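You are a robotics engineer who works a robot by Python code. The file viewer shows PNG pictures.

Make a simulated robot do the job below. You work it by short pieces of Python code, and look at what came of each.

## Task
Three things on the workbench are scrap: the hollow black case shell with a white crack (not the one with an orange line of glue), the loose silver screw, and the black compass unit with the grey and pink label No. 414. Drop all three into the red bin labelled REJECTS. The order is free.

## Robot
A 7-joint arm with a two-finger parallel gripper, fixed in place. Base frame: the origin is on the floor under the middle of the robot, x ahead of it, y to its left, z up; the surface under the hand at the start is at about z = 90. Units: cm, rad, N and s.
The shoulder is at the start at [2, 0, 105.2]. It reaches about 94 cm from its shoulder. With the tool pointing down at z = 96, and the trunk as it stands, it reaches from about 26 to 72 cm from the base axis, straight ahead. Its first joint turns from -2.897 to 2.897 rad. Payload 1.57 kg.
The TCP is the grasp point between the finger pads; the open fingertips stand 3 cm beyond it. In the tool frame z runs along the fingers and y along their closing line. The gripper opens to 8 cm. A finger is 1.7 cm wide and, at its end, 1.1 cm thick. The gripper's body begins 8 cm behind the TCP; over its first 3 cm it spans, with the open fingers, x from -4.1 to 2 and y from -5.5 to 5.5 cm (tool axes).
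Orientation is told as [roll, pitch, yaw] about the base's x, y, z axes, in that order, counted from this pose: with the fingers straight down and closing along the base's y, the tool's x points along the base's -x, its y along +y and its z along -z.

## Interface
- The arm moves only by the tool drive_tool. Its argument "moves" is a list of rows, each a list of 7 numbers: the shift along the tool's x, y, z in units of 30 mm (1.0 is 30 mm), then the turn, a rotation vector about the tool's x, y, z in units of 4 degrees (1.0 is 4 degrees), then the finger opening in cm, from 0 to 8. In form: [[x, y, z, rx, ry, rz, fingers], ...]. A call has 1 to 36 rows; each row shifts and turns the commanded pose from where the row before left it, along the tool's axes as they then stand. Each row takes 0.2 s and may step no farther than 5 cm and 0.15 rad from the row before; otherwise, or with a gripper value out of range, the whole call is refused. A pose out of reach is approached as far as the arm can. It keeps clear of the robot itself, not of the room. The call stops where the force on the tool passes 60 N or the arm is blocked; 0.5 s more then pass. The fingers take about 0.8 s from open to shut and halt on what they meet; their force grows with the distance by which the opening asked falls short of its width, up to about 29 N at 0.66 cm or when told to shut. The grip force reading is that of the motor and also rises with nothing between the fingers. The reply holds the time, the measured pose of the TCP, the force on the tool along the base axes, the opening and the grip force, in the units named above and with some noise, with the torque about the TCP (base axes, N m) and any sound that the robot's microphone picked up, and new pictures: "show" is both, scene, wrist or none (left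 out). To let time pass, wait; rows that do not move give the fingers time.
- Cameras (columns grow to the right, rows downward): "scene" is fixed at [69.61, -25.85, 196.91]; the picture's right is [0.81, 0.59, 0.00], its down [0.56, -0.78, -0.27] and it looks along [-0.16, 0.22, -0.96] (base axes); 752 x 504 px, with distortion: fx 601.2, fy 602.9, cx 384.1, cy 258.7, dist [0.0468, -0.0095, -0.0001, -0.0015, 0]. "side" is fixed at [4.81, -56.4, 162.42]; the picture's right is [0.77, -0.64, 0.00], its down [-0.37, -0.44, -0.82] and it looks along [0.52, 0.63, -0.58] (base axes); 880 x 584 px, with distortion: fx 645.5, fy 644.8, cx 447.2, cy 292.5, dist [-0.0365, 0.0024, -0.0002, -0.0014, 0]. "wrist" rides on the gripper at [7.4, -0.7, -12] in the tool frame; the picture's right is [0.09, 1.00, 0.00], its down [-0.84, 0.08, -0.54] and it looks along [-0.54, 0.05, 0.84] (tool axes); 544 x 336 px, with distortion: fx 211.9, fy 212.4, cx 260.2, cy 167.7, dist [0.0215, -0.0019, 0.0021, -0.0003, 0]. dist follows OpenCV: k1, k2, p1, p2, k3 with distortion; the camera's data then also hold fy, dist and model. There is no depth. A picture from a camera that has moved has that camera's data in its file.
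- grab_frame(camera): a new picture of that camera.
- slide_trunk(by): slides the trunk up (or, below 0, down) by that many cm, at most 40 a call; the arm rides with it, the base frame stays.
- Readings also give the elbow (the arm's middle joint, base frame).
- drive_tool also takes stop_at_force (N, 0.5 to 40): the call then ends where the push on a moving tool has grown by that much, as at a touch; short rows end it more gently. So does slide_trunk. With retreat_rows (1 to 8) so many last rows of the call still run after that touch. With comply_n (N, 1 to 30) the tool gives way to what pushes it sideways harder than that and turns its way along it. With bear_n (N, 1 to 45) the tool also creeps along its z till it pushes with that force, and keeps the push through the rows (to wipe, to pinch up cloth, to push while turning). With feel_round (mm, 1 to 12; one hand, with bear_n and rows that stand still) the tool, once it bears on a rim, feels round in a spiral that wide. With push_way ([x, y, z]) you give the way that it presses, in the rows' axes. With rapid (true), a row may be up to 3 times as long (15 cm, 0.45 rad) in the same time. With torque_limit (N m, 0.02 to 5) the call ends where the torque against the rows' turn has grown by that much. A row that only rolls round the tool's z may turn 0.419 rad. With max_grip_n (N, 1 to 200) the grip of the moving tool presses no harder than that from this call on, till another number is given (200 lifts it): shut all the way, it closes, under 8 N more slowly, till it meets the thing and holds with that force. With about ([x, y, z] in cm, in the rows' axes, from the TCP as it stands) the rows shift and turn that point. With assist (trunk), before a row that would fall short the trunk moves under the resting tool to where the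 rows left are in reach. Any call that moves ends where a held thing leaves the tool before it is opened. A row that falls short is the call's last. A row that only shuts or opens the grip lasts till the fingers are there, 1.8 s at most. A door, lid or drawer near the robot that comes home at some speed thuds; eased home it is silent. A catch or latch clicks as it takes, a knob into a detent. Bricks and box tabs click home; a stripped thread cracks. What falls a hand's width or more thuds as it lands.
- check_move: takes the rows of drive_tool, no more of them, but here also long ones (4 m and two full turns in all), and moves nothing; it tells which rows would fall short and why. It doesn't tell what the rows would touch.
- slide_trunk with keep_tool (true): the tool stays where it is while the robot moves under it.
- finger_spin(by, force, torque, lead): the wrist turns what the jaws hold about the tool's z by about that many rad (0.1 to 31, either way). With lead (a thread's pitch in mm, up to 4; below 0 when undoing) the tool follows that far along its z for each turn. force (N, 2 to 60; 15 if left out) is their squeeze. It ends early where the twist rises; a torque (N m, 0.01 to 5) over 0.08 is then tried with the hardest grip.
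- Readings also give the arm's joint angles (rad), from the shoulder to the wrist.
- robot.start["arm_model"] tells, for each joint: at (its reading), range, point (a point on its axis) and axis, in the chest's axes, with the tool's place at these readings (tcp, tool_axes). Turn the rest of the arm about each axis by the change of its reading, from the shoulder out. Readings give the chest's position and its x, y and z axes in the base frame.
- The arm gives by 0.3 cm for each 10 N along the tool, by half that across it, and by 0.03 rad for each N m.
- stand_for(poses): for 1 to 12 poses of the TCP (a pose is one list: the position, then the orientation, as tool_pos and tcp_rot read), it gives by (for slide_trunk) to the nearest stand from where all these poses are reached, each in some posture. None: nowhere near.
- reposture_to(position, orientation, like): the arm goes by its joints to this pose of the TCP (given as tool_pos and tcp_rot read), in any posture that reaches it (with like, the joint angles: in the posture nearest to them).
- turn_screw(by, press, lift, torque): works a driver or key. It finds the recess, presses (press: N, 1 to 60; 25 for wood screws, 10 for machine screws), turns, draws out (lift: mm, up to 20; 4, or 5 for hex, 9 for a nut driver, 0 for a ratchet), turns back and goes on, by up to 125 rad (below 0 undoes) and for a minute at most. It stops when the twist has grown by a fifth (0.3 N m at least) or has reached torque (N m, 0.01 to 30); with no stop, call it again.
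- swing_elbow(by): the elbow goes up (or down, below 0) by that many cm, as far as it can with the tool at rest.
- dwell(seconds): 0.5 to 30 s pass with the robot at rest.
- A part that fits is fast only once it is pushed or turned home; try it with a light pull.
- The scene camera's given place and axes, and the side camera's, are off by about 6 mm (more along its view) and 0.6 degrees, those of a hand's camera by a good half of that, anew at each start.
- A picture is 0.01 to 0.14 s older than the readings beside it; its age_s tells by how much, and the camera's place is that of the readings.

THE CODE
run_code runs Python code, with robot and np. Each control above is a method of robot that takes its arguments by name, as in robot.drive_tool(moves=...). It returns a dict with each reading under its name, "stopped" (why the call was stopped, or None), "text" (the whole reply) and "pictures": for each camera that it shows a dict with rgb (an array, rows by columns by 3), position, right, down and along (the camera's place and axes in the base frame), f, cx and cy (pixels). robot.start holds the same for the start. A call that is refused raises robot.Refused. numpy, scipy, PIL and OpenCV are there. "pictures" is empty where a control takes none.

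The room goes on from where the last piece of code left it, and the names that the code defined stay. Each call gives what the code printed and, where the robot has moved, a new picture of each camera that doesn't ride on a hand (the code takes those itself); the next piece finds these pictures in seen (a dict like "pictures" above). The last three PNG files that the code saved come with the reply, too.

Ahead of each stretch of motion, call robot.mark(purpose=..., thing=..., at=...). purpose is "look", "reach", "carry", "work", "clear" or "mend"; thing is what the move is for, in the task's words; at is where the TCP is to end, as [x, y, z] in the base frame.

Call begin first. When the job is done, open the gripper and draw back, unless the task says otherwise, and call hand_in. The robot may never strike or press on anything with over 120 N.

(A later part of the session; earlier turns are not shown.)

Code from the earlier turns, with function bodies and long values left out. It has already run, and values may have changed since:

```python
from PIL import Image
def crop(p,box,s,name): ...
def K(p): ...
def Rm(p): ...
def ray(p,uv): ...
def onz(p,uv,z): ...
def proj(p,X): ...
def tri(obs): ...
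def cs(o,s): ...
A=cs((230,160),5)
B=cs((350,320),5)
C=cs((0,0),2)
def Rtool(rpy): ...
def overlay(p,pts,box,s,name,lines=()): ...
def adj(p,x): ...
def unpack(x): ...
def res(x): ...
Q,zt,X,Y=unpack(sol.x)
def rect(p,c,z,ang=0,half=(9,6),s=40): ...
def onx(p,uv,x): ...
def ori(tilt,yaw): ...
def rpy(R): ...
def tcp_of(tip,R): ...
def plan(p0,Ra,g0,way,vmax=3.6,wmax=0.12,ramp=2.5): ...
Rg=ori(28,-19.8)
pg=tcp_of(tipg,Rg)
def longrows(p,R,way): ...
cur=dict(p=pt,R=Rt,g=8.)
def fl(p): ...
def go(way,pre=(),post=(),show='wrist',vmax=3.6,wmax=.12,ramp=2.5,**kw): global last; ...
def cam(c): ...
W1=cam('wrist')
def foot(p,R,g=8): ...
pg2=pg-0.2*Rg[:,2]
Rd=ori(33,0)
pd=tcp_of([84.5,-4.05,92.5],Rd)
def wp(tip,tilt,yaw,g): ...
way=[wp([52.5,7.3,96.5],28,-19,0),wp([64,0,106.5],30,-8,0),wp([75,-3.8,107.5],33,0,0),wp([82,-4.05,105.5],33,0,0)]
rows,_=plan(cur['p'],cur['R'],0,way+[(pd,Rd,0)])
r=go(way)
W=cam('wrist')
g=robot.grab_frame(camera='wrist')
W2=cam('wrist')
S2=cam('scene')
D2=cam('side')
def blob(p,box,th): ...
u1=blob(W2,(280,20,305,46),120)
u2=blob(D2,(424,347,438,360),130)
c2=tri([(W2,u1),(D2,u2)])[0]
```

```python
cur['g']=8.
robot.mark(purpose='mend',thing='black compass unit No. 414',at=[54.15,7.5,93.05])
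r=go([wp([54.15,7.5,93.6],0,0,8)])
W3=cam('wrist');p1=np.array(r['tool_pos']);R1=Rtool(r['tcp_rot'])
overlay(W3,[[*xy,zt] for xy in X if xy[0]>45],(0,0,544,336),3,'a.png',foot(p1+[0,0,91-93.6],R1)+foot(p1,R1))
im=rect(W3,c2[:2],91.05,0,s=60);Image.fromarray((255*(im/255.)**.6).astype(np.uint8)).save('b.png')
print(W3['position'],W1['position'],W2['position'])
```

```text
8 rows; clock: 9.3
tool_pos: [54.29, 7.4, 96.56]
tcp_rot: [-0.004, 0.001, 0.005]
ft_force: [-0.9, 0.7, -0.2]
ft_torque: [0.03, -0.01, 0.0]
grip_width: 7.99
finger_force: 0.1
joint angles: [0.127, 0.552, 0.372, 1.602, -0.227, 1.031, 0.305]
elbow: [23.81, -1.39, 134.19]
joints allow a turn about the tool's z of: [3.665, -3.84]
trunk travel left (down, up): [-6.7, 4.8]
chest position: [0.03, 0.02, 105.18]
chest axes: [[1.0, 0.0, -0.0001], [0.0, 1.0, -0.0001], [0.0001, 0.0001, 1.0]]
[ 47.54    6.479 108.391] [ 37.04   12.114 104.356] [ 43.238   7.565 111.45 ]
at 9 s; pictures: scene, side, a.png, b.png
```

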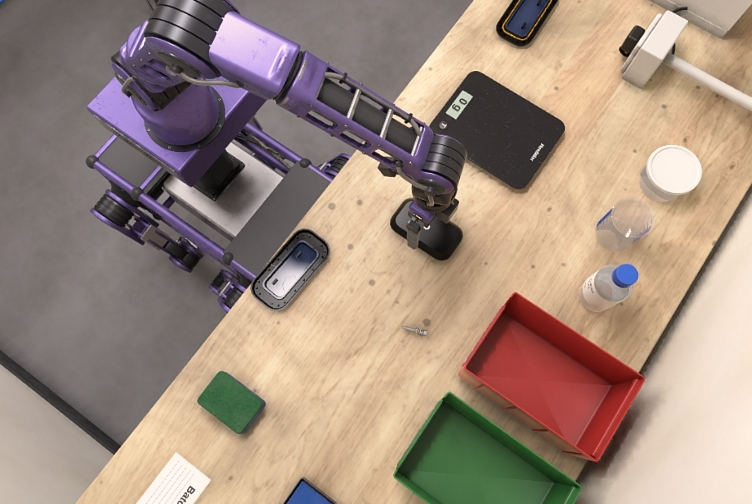

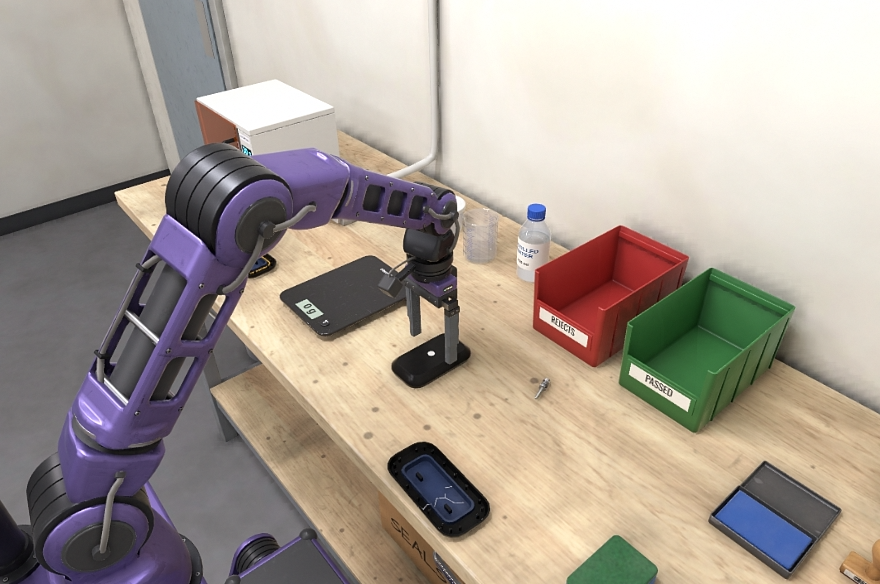

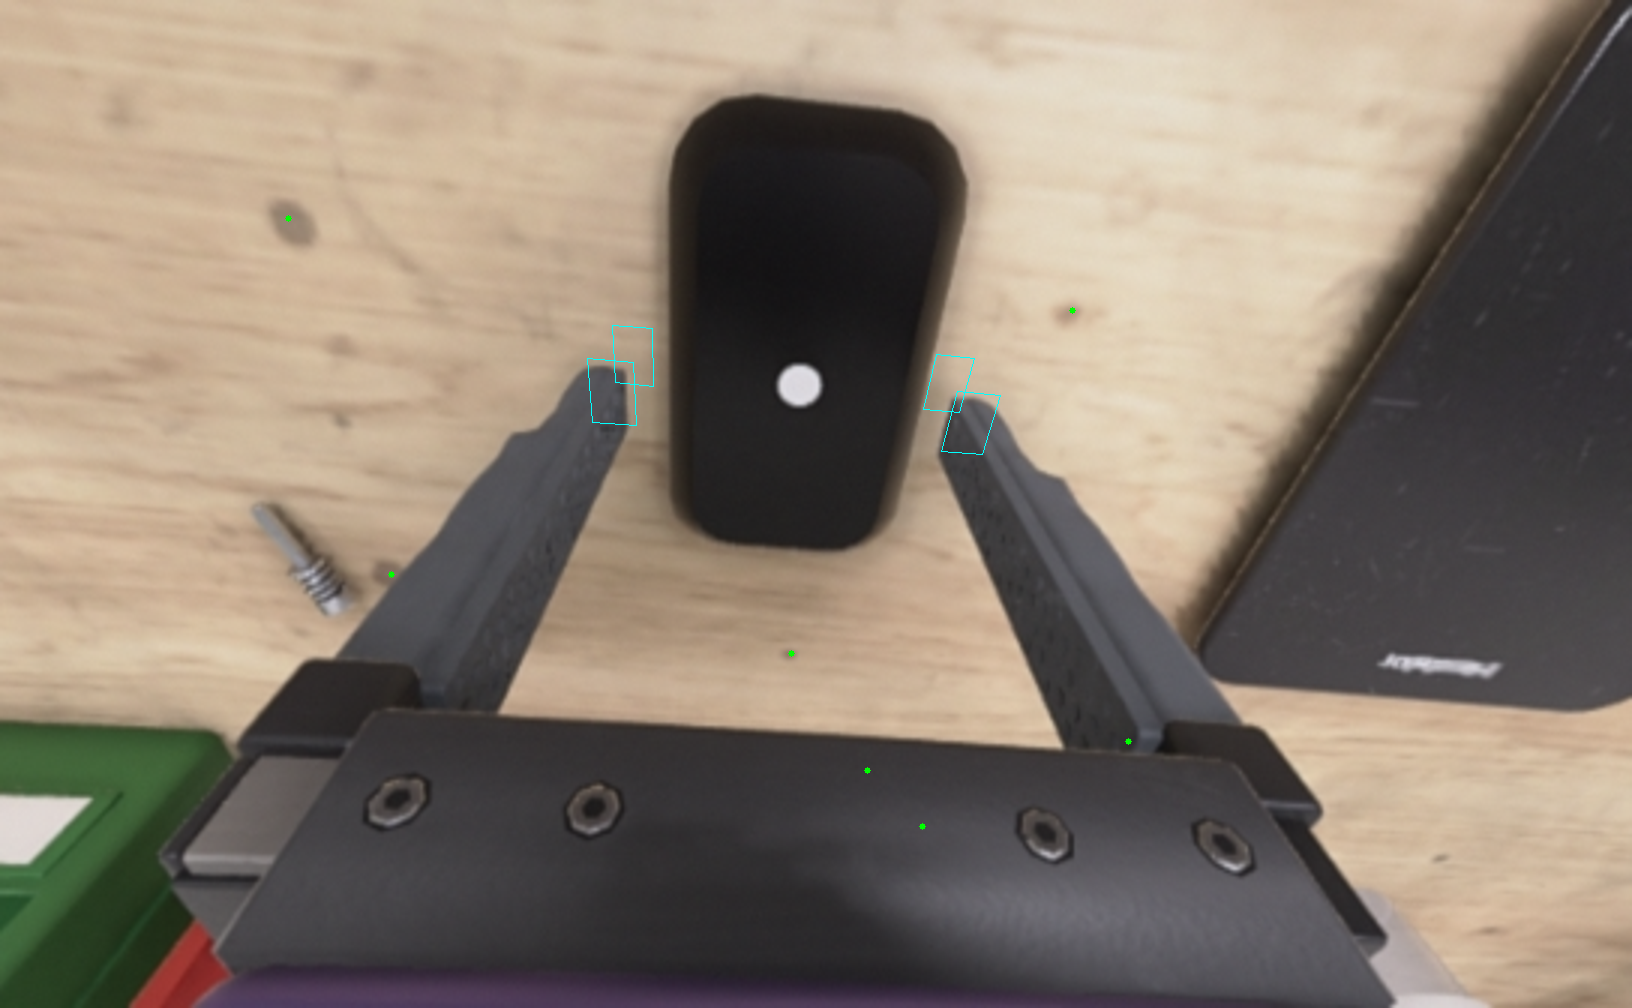

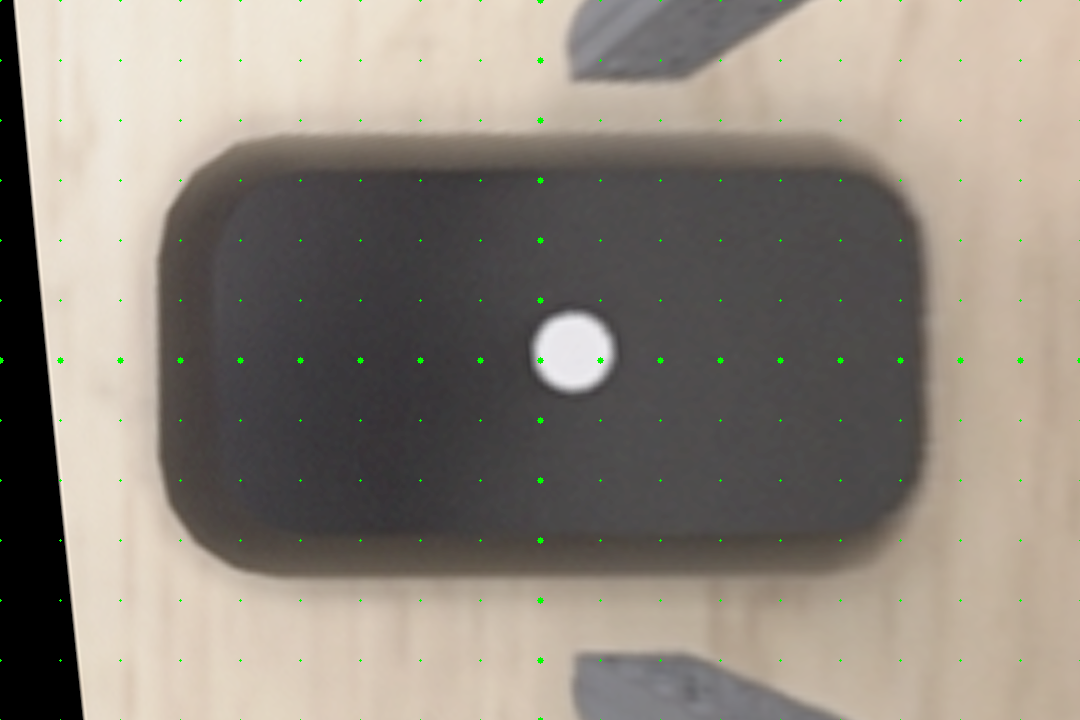

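```python
def steps(deltas,g,**kw):
    """base-frame shifts, one per row"""
    global last
    gs=g if hasattr(g,'__len__') else [g]*len(deltas)
    rows=[[*map(float,cur['R'].T@np.array(d,float)/3),0,0,0,float(gg)] for d,gg in zip(deltas,gs)]
    last=robot.drive_tool(moves=rows,show='wrist',**kw);print(last['text'])
    if last['stopped']: cur.update(p=np.array(last['tool_pos']),R=Rtool(last['tcp_rot']))
    else: cur.update(p=cur['p']+np.sum(deltas,axis=0),g=gs[-1])
    return last
r=steps([[0,.2,-.5],[0,.1,-.7],[0,0,-1.],[0,0,-.7],[0,0,-.3],[0,0,-.2],[0,0,-.12],[0,0,-.1],[0,0,-.08]],8,stop_at_force=3)
W=cam('wrist');overlay(W,[],(130,30,410,220),4,'a.png')
crop(cam('side'),(380,300,490,400),9,'b.png')
```

```text
clock: 11.7
tool_pos: [54.12, 7.62, 93.04]
tcp_rot: [-0.002, 0.001, 0.003]
ft_force: [-0.6, -0.2, 1.8]
ft_torque: [0.14, 0.0, 0.01]
grip_width: 7.99
finger_force: 0.1
joint angles: [0.112, 0.597, 0.354, 1.641, -0.244, 0.948, 0.326]
elbow: [25.09, -1.31, 133.12]
joints allow a turn about the tool's z of: [3.665, -3.84]
trunk travel left (down, up): [-6.7, 4.8]
chest position: [0.0, 0.02, 105.18]
chest axes: [[1.0, 0.0, 0.0002], [0.0, 1.0, 0.0001], [-0.0002, -0.0001, 1.0]]
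at 12 s; pictures: scene, side, a.png, b.png
```

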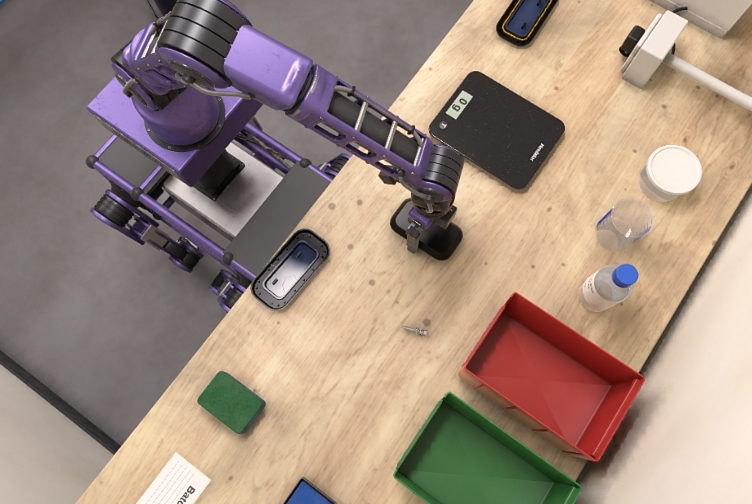

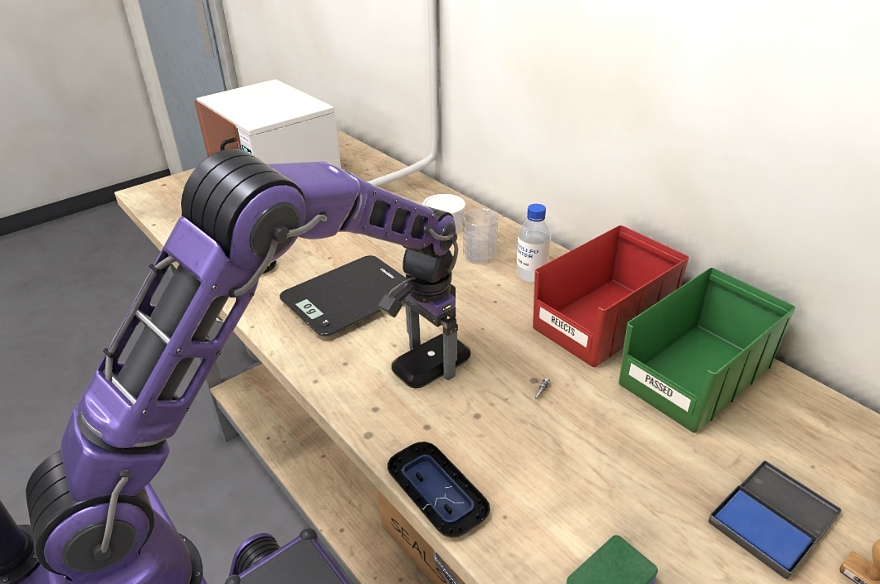

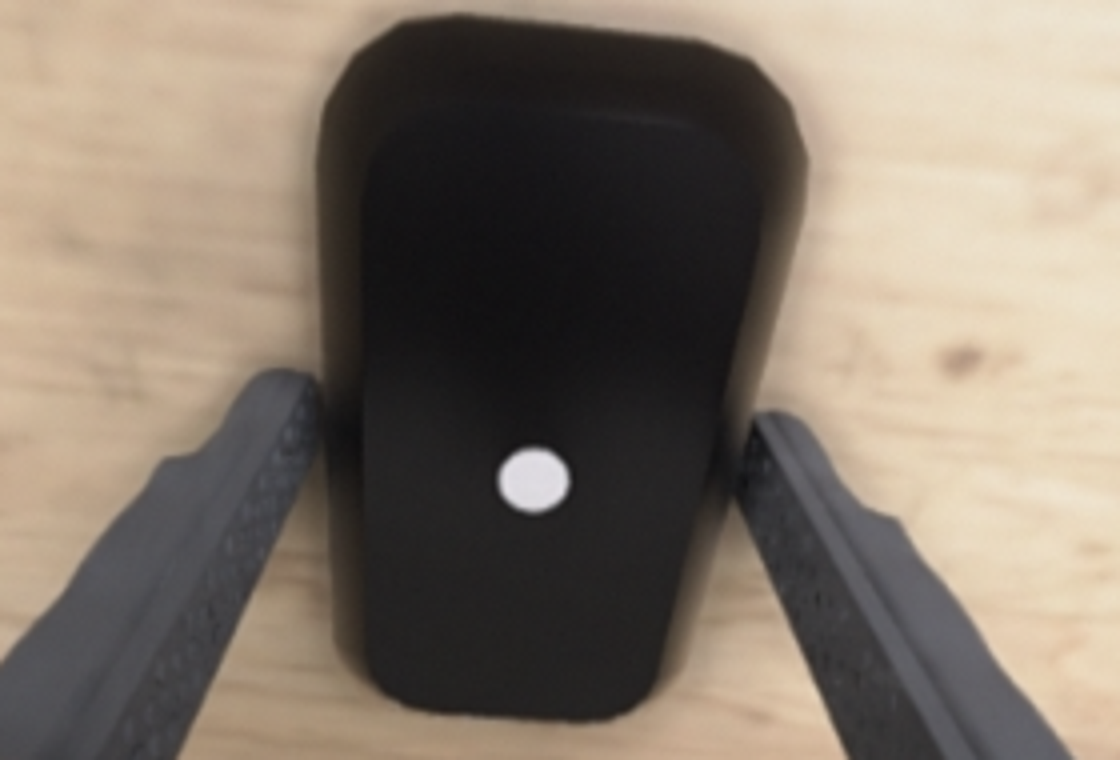

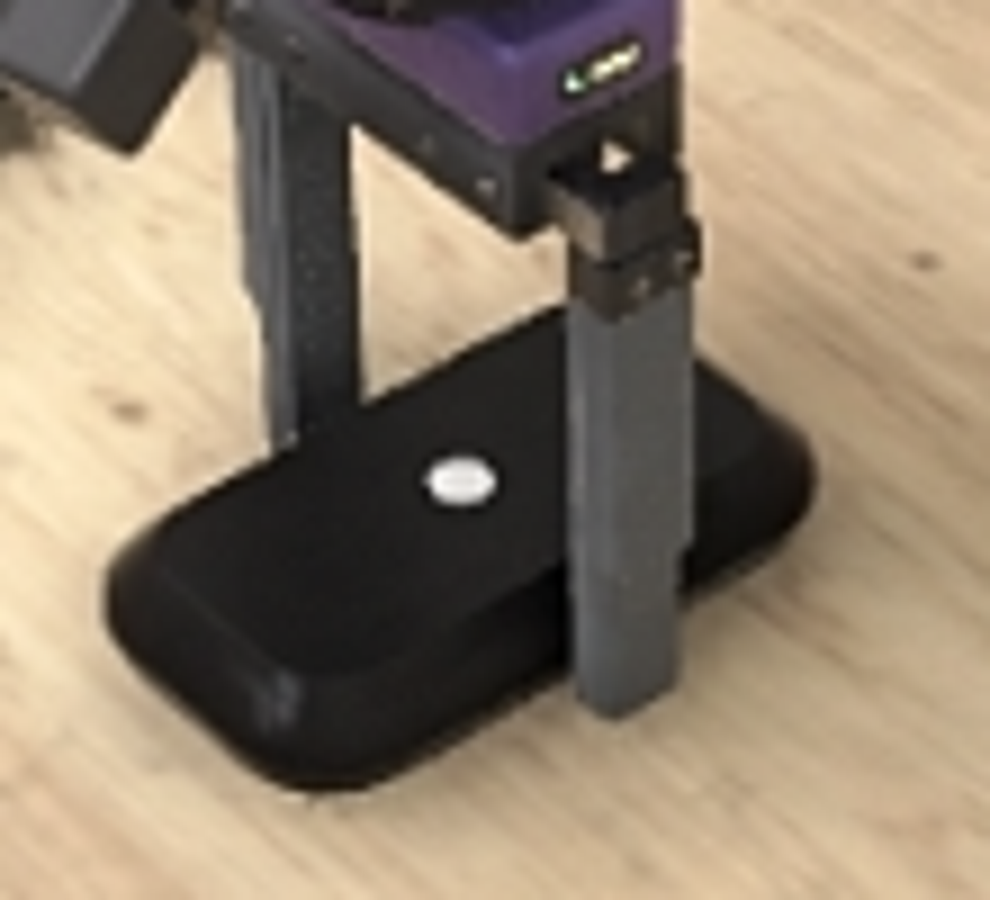

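```python
zt=90.0
r=steps([[0,0,0]],0,max_grip_n=14)
robot.mark(purpose='carry',thing='black compass unit No. 414',at=[83,-4.05,97.5])
r=steps([[0,0,.3],[0,0,.6],[0,0,.8],[0,0,.6]],0)
W=cam('wrist');overlay(W,[],(130,30,410,220),4,'a.png')
crop(cam('side'),(380,300,490,400),9,'b.png')
```

```text
clock: 12.9
tool_pos: [54.1, 7.6, 93.03]
tcp_rot: [0.0, -0.001, 0.002]
ft_force: [-0.1, 0.2, 3.1]
mean force: [0.41, 0.07, 2.71]
ft_torque: [0.0, 0.01, 0.0]
grip_width: 7.52
finger_force: 14.1
joint angles: [0.113, 0.597, 0.354, 1.642, -0.243, 0.946, 0.325]
elbow: [25.44, -1.52, 133.29]
joints allow a turn about the tool's z of: [3.665, -3.84]
trunk travel left (down, up): [-6.7, 4.8]
chest position: [0.0, 0.02, 105.18]
chest axes: [[1.0, 0.0, 0.0002], [0.0, 1.0, 0.0], [-0.0002, 0.0, 1.0]]
clock: 14.2
tool_pos: [54.1, 7.77, 95.18]
tcp_rot: [0.0, 0.001, 0.002]
ft_force: [-0.1, -1.2, -1.6]
ft_torque: [-0.02, -0.02, 0.0]
grip_width: 7.52
finger_force: 14.0
joint angles: [0.117, 0.565, 0.361, 1.623, -0.227, 0.995, 0.314]
elbow: [24.14, -1.3, 133.77]
joints allow a turn about the tool's z of: [3.665, -3.84]
trunk travel left (down, up): [-6.7, 4.8]
chest position: [0.04, 0.02, 105.18]
chest axes: [[1.0, 0.0, -0.0002], [0.0, 1.0, 0.0], [0.0002, 0.0, 1.0]]
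at 14 s; pictures: scene, side, a.png, b.png
```

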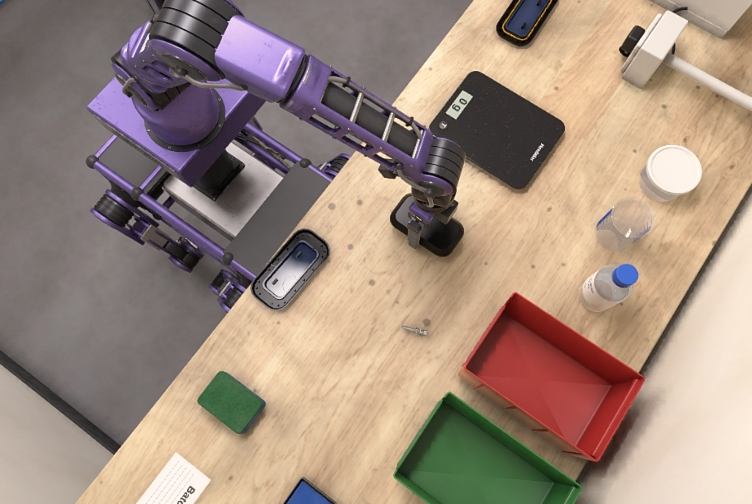

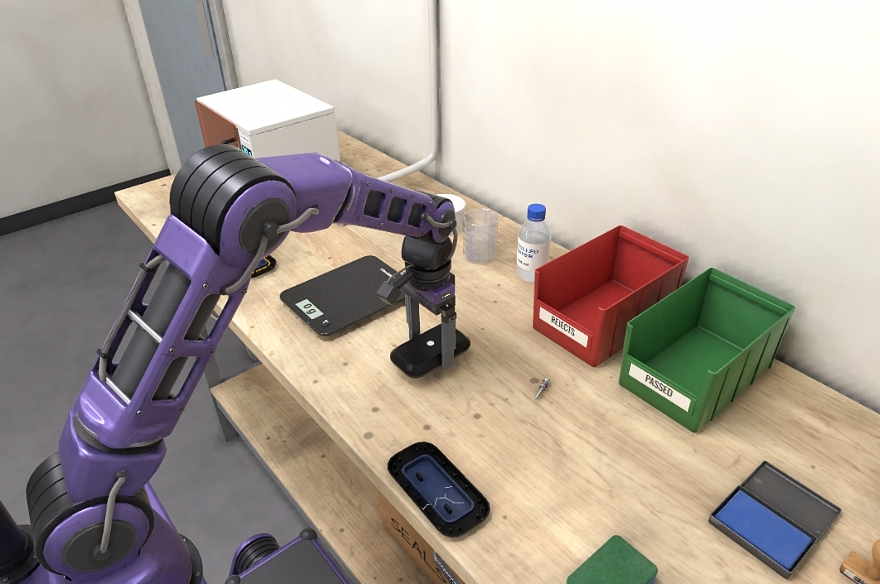

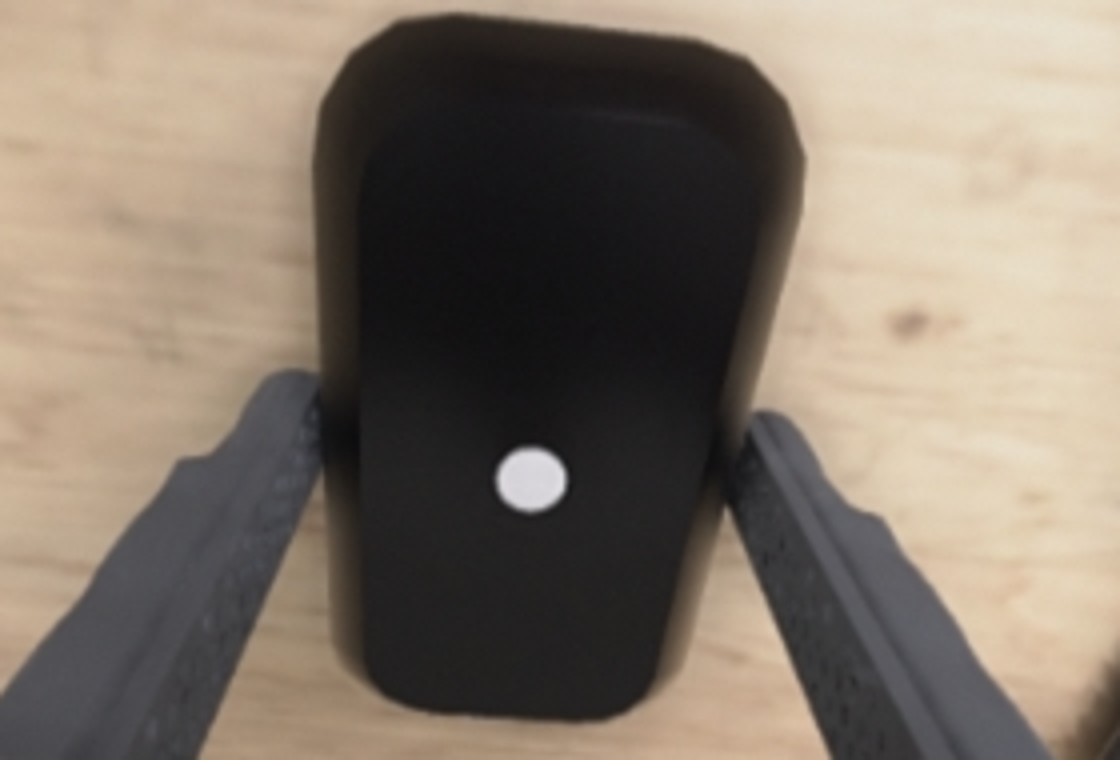

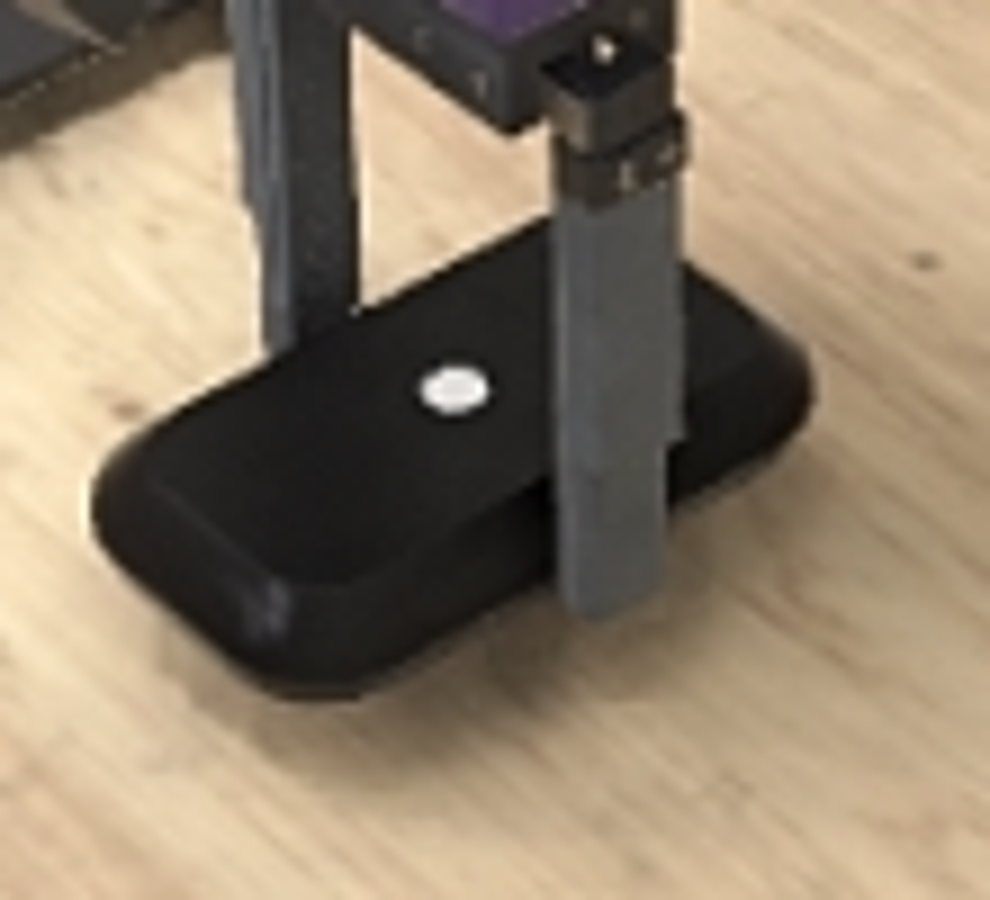

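```python
way=[wp([55.5,7,97.5],3,0,0),wp([64,0.5,105.5],17,0,0),wp([74,-3.9,107],28,0,0),wp([82,-4.05,103.5],33,0,0),wp([84.5,-4.05,94.8],33,0,0)]
rows,poses=plan(cur['p'],cur['R'],0,way,2.8);ck=robot.check_move(moves=rows)['text'];print(ck)
for p,R in poses: print(p+R@[6.4,0,3],p+R@[-6.4,0,3])
assert 'every row' in ck
robot.mark(purpose='carry',thing='black compass unit No. 414',at=fl(way[-1][0]))
r=go(way,vmax=2.8)
W=cam('wrist');overlay(W,[],(0,0,544,336),2,'a.png')
crop(cam('side'),(460,160,720,380),4,'b.png')
```

```text
every row is in reach
[47.818  7.774 92.712] [60.618  7.774 92.756]
[48.103  7.624 94.22 ] [60.901  7.624 94.421]
[48.856  7.157 96.606] [61.644  7.157 97.161]
[50.042  6.325 98.677] [62.797  6.325 99.746]
[ 51.558   5.094 100.366] [ 64.249   5.094 102.031]
[ 53.298   3.684 101.761] [ 65.891   3.684 104.057]
[ 55.263   2.193 102.865] [ 67.717   2.193 105.82 ]
[ 57.511   0.711 103.574] [ 69.783   0.711 107.212]
[ 59.992  -0.706 103.841] [ 72.048  -0.706 108.142]
[ 62.528  -2.073 103.998] [ 74.351  -2.073 108.902]
[ 65.191  -3.228 104.066] [ 76.767  -3.228 109.527]
[ 68.026  -3.882 104.012] [ 79.354  -3.882 109.972]
[ 70.88   -3.968 103.469] [ 81.984  -3.968 109.837]
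[ 73.546  -4.017 102.338] [ 84.45   -4.017 109.041]
[ 75.912  -4.046 100.776] [ 86.668  -4.046 107.714]
[77.486 -4.05  98.593] [ 88.221  -4.05  105.565]
[78.457 -4.05  96.09 ] [ 89.192  -4.05  103.062]
[78.999 -4.05  93.46 ] [ 89.734  -4.05  100.431]
[79.124 -4.05  91.852] [89.859 -4.05  98.823]
[79.133 -4.05  91.314] [89.867 -4.05  98.286]
20 rows; clock: 18.6
tool_pos: [82.89, -4.23, 97.25]
tcp_rot: [0.001, -0.572, 0.001]
ft_force: [0.1, -0.4, -2.2]
ft_torque: [-0.02, 0.01, -0.02]
grip_width: 7.52
finger_force: 13.7
joint angles: [0.157, 1.115, 0.312, 0.634, -0.302, 0.846, 0.035]
elbow: [35.7, -3.98, 118.0]
joints allow a turn about the tool's z of: [3.142, -3.142]
trunk travel left (down, up): [-6.7, 4.8]
chest position: [-0.11, -0.04, 105.31]
chest axes: [[1.0, 0.0, -0.0001], [0.0, 1.0, 0.0], [0.0001, 0.0, 1.0]]
at 19 s; pictures: scene, side, a.png, b.png
```

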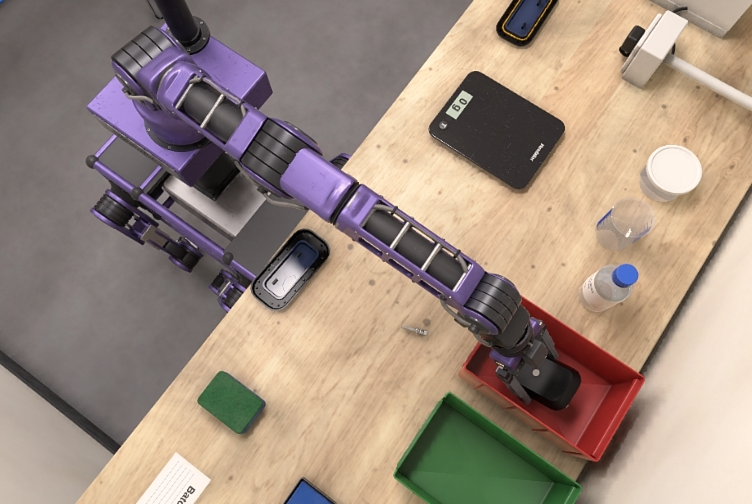

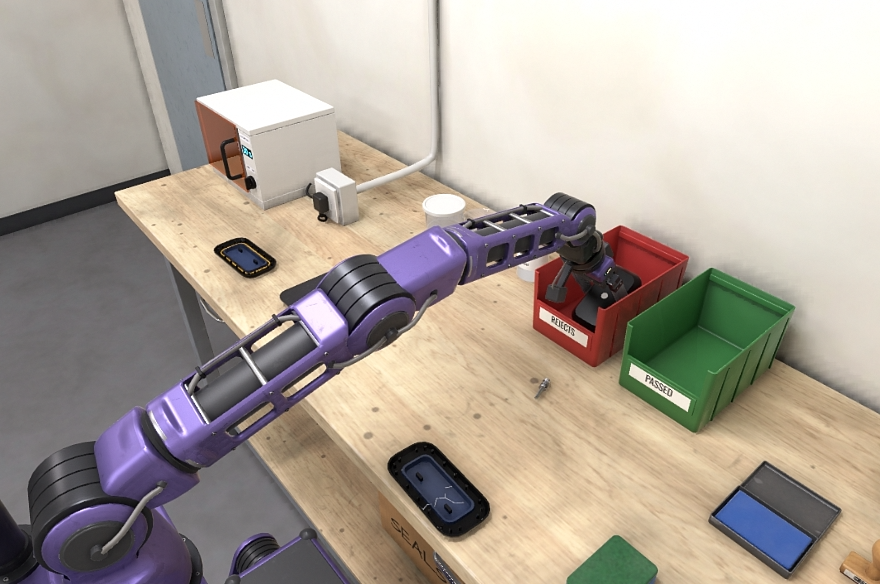

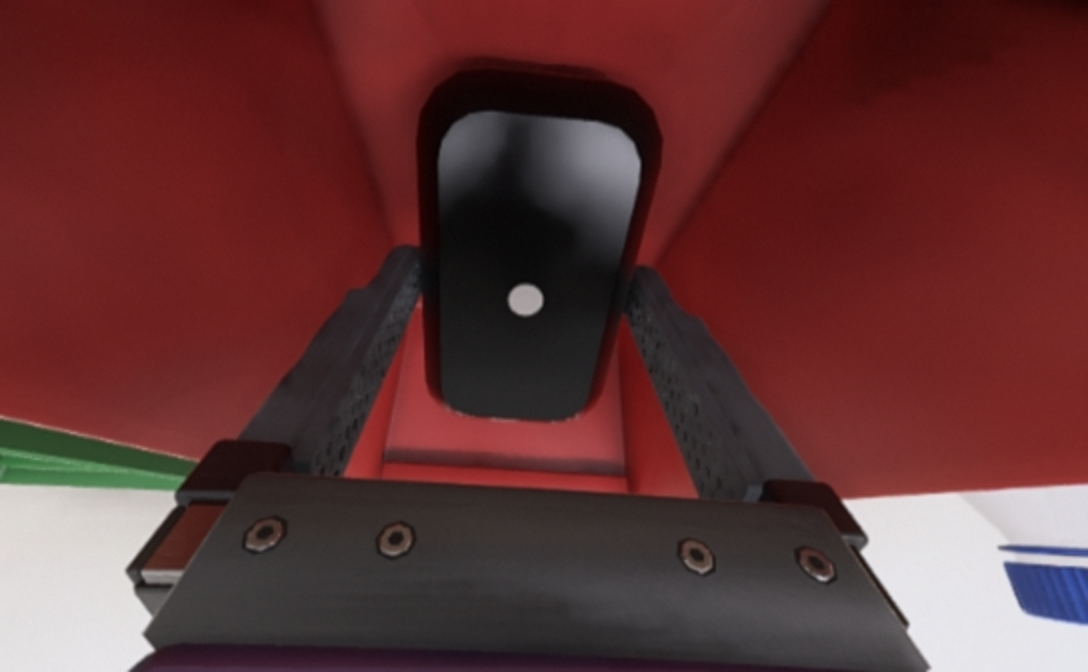

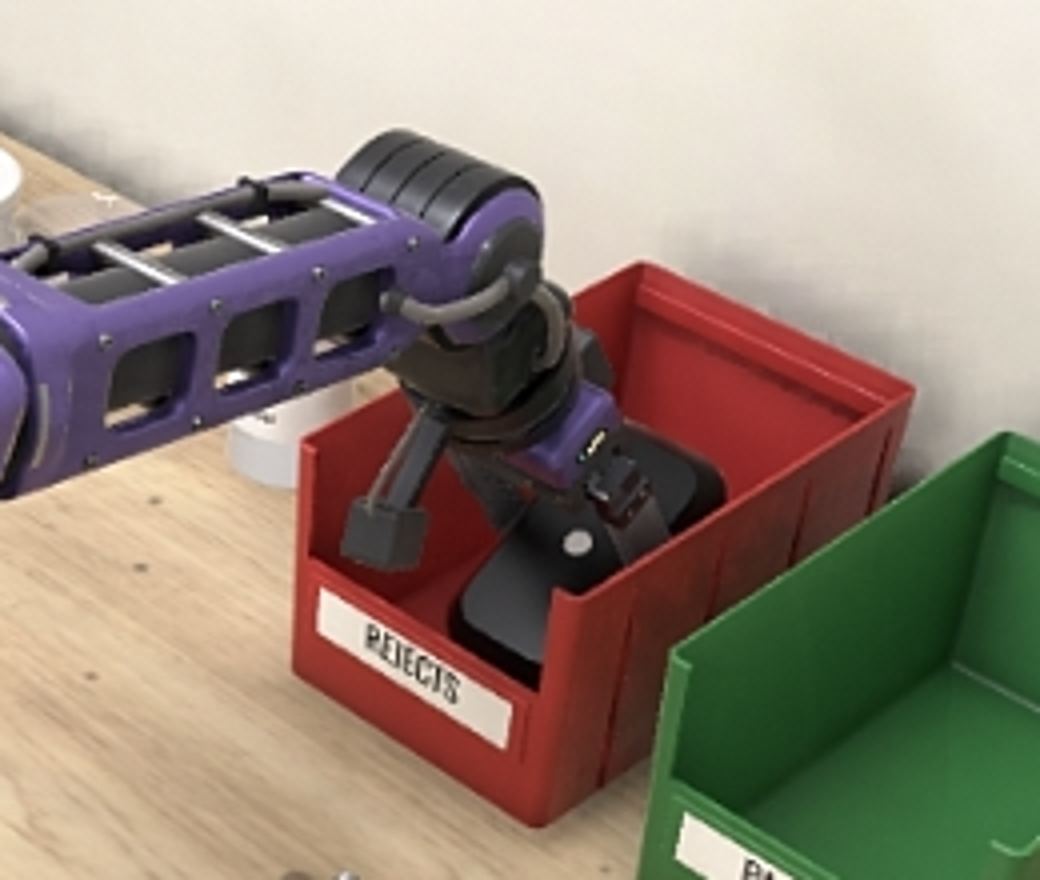

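```python
J=cs((0,0),3)
print(tri([(Q['scene'],A(861,834)),(Q['side'],B(929,391)),(W3,J(257,507))]),tri([(Q['scene'],A(984,866)),(Q['side'],B(988,297)),(W3,J(342,610))]))
robot.mark(purpose='clear',thing='black compass unit No. 414',at=fl(cur['p']))
r=steps([[0,0,0],[0,0,0]],8)
W=cam('wrist');overlay(W,[],(0,0,544,336),2,'a.png')
crop(cam('scene'),(440,270,660,480),4,'b.png')
```

```text
(array([61.009, -9.839, 90.479]), [array([ 0.1, -0. ]), array([ 0.2, -0.2]), array([-0.1, -0.4])]) (array([65.285, -8.246, 90.672]), [array([0.6, 0.1]), array([-0.3, -0. ]), array([-0.9, -0.5])])
clock: 19.3
tool_pos: [82.88, -4.2, 97.49]
tcp_rot: [0.001, -0.572, 0.001]
ft_force: [0.3, 0.7, -0.5]
mean force: [0.26, -0.21, -0.55]
ft_torque: [0.01, 0.02, 0.0]
grip_width: 7.99
finger_force: 0.0
joint angles: [0.157, 1.115, 0.312, 0.628, -0.3, 0.85, 0.033]
elbow: [35.53, -4.04, 117.97]
joints allow a turn about the tool's z of: [3.142, -3.142]
trunk travel left (down, up): [-6.7, 4.8]
chest position: [-0.12, -0.04, 105.31]
chest axes: [[1.0, 0.0, 0.0], [0.0, 1.0, 0.0], [0.0, 0.0, 1.0]]
at 19 s; pictures: scene, side, a.png, b.png
```

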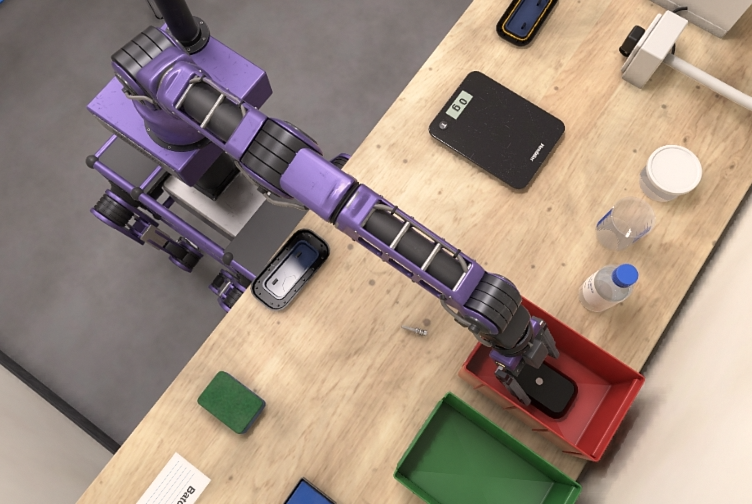

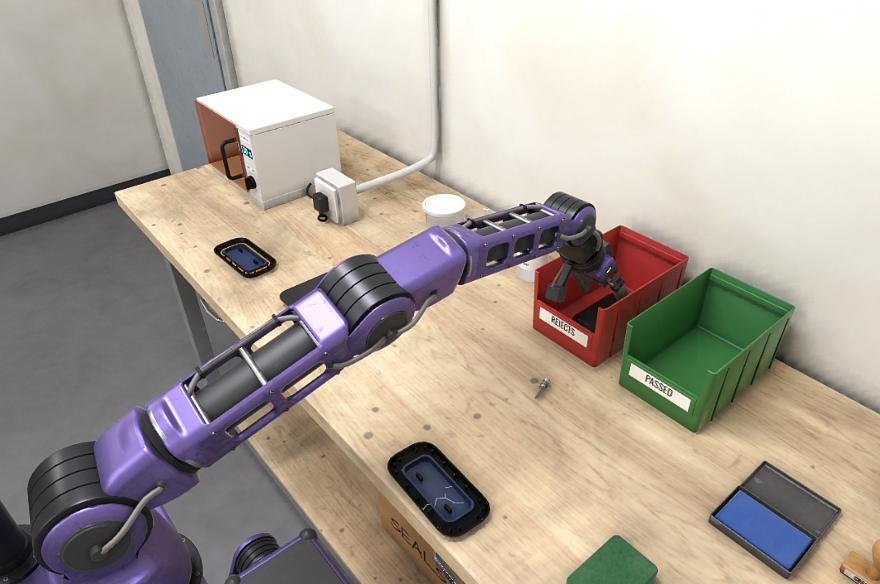

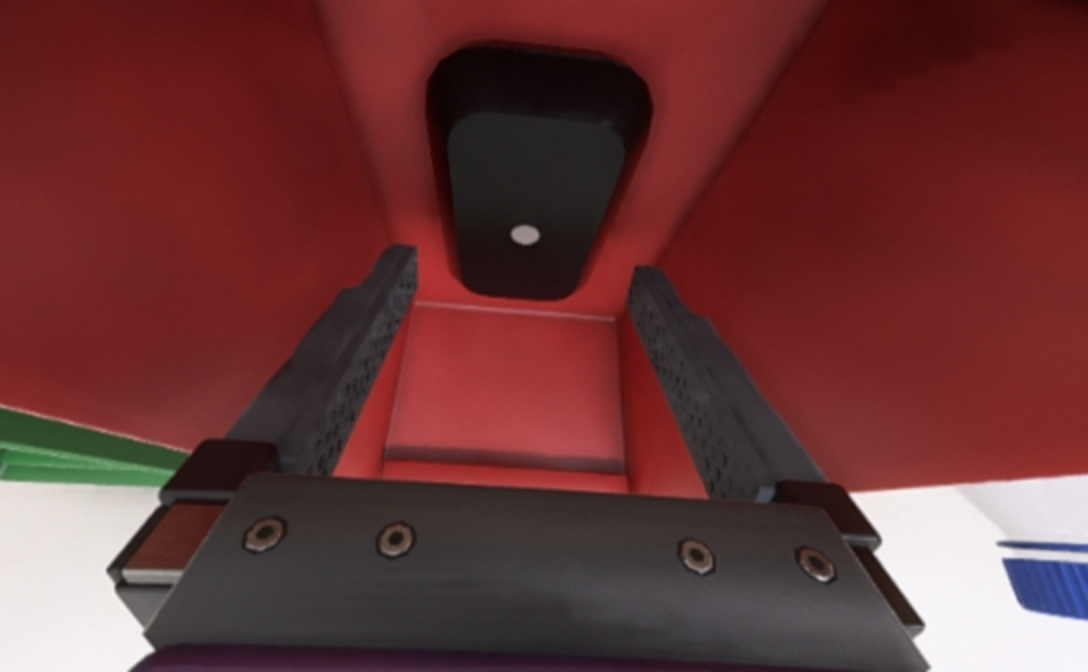

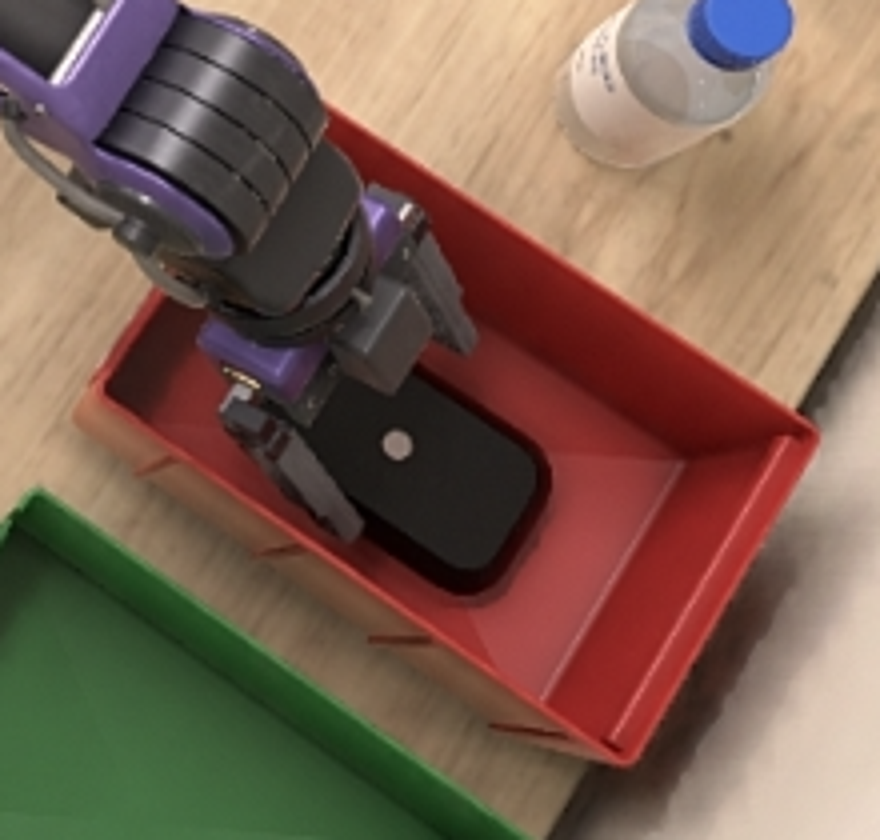

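```python
print('compass in bin',tri([(W,C(525,235)),(Q['scene'],cs((440,270),4)(398,444))]))
sa=np.array([61.0,-9.84]);sb=np.array([65.25,-8.28]);sc=sa+.72*(sb-sa);syaw=np.degrees(np.arctan2(*(sb-sa)[::-1]));print(sc,syaw)
robot.mark(purpose='reach',thing='loose silver screw',at=fl([*sc,93.1]))
way=[wp([80.5,-4.05,101.5],31,0,6.5),wp([73,-4.6,103],22,4,4.5),wp([66,-7.8,99],6,15,3.2),wp([*sc,93],0,syaw,3)]
rows,poses=plan(cur['p'],cur['R'],8,way);ck=robot.check_move(moves=rows)['text'];print(ck);assert 'every row' in ck
r=go(way)
W4=cam('wrist');p1=np.array(r['tool_pos']);R1=Rtool(r['tcp_rot'])
overlay(W4,[[*xy,zt] for xy in X if xy[0]>45],(180,60,350,200),7,'a.png',foot(p1+[0,0,90.5-93],R1,3)+foot(p1,R1,3))
Image.fromarray(rect(W4,sc,90.55,np.radians(syaw),half=(5,4),s=100)).save('b.png')
```

```text
compass in bin (array([85.248, -4.286, 92.44 ]), [array([1. , 0.3]), array([-0.3,  0.4])])
[64.06  -8.717] 20.156107028839685
every row is in reach
12 rows; clock: 22.2
tool_pos: [64.15, -8.78, 95.95]
tcp_rot: [-0.003, 0.001, 0.353]
ft_force: [-0.8, 0.1, -0.9]
ft_torque: [0.02, -0.01, 0.02]
grip_width: 3.09
finger_force: 0.0
joint angles: [0.342, 0.841, 0.386, 1.119, -0.307, 1.232, -0.325]
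elbow: [29.99, -8.45, 126.76]
joints allow a turn about the tool's z of: [3.665, -2.967]
trunk travel left (down, up): [-6.7, 4.8]
chest position: [-0.08, 0.01, 105.15]
chest axes: [[1.0, 0.0, -0.0001], [0.0, 1.0, 0.0], [0.0001, 0.0, 1.0]]
at 22 s; pictures: scene, side, a.png, b.png
```

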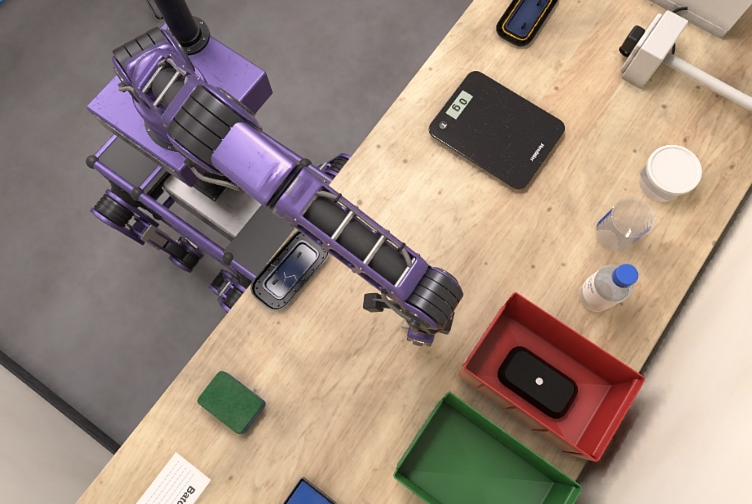

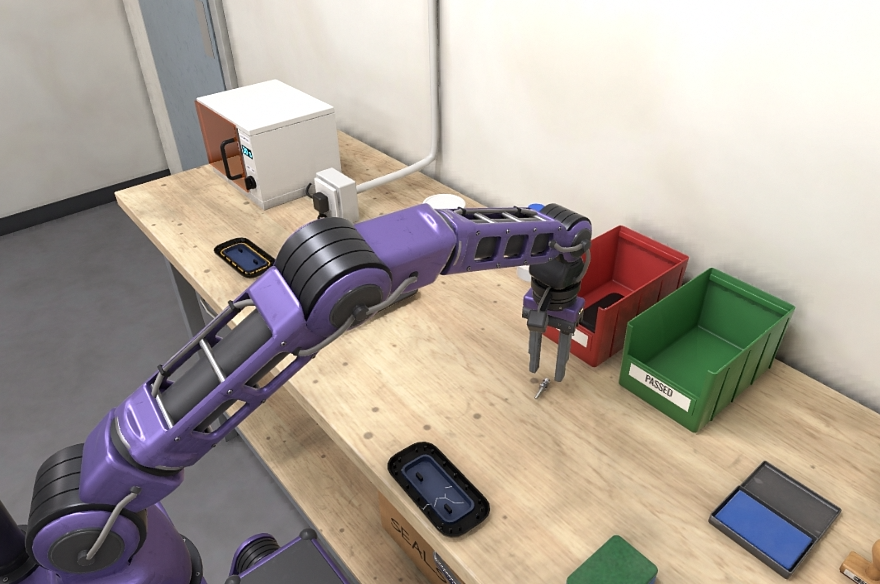

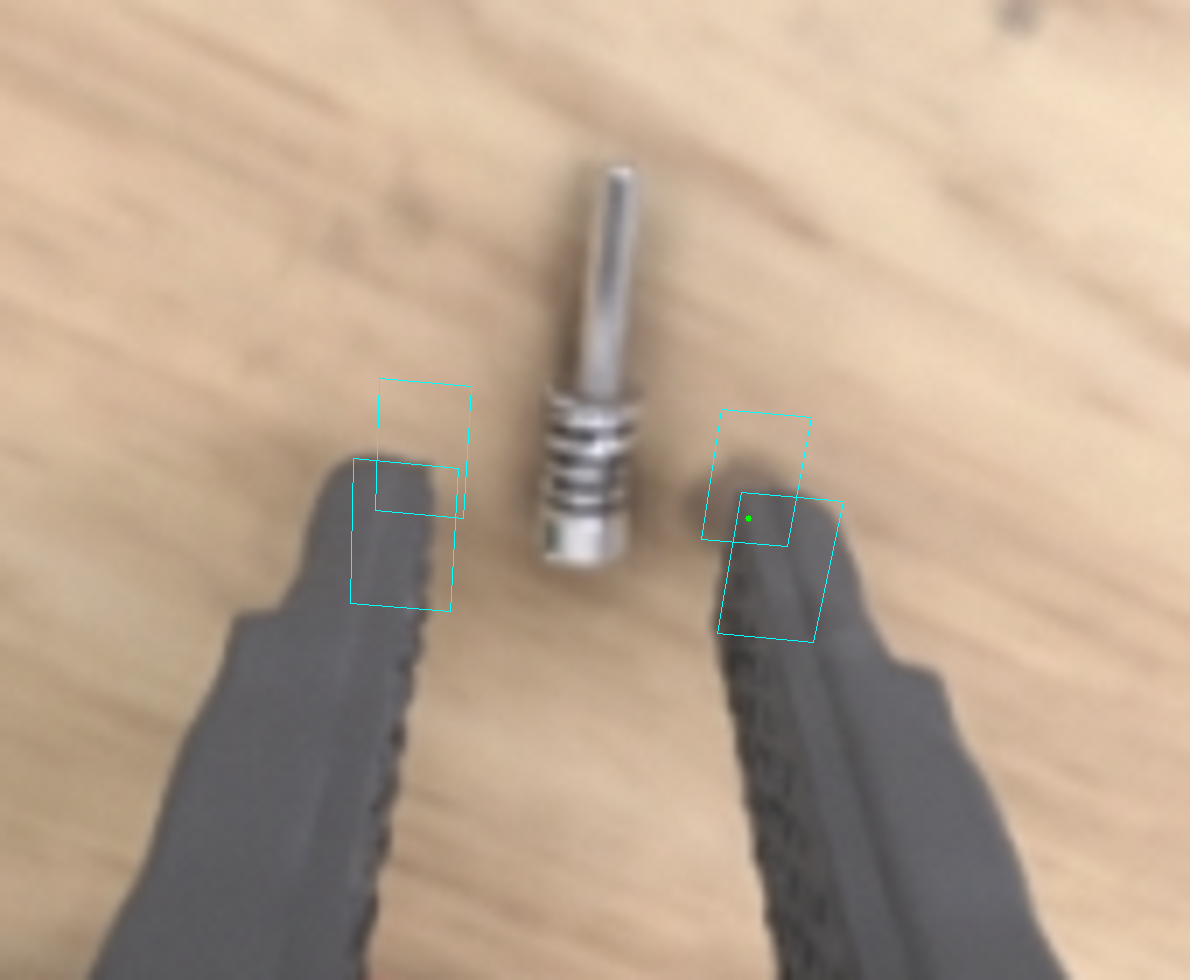

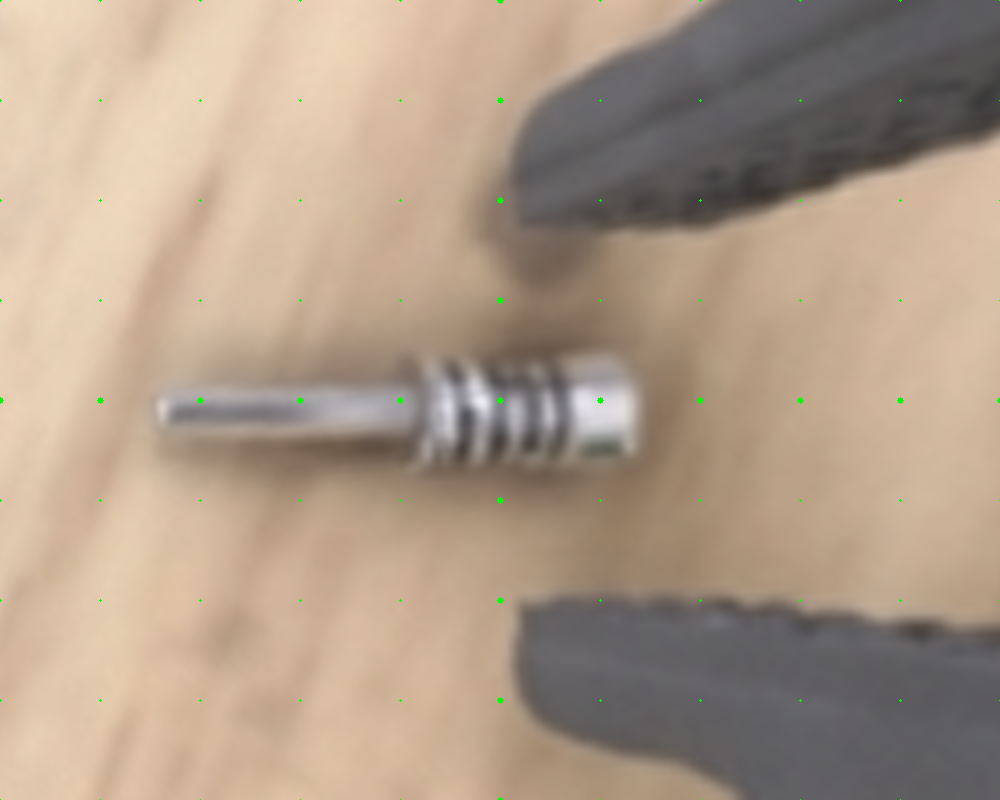

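```python
dl=cur['R']@np.array([-.15,.15,0])
r=steps([dl*.6+[0,0,-.7],dl*.4+[0,0,-1.1],[0,0,-.6],[0,0,-.3],[0,0,-.17],[0,0,-.1]],3,stop_at_force=3)
r=steps([[0,0,0]],0,max_grip_n=14)
W=cam('wrist');overlay(W,[],(180,60,350,200),6,'a.png')
crop(cam('side'),(500,330,590,420),9,'b.png')
```

```text
clock: 24.1
tool_pos: [64.09, -8.66, 93.05]
tcp_rot: [-0.003, 0.001, 0.352]
ft_force: [-0.7, -0.6, 0.2]
ft_torque: [0.01, 0.0, 0.05]
grip_width: 3.09
finger_force: 0.0
joint angles: [0.337, 0.869, 0.375, 1.15, -0.314, 1.171, -0.314]
elbow: [30.5, -8.53, 125.75]
joints allow a turn about the tool's z of: [3.84, -2.967]
trunk travel left (down, up): [-6.7, 4.8]
chest position: [-0.08, 0.01, 105.15]
chest axes: [[1.0, 0.0, 0.0], [0.0, 1.0, 0.0], [0.0, 0.0, 1.0]]
clock: 25.5
tool_pos: [64.08, -8.66, 93.04]
tcp_rot: [-0.003, 0.001, 0.352]
ft_force: [0.2, 0.2, -0.1]
mean force: [0.04, -0.08, -0.17]
ft_torque: [0.01, 0.0, 0.0]
grip_width: 1.12
finger_force: 12.2
joint angles: [0.337, 0.871, 0.375, 1.15, -0.312, 1.171, -0.314]
elbow: [30.5, -8.53, 125.75]
joints allow a turn about the tool's z of: [3.84, -2.967]
trunk travel left (down, up): [-6.7, 4.8]
chest position: [-0.08, 0.01, 105.15]
chest axes: [[1.0, 0.0, 0.0], [0.0, 1.0, 0.0], [0.0, 0.0, 1.0]]
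at 26 s; pictures: scene, side, a.png, b.png
```

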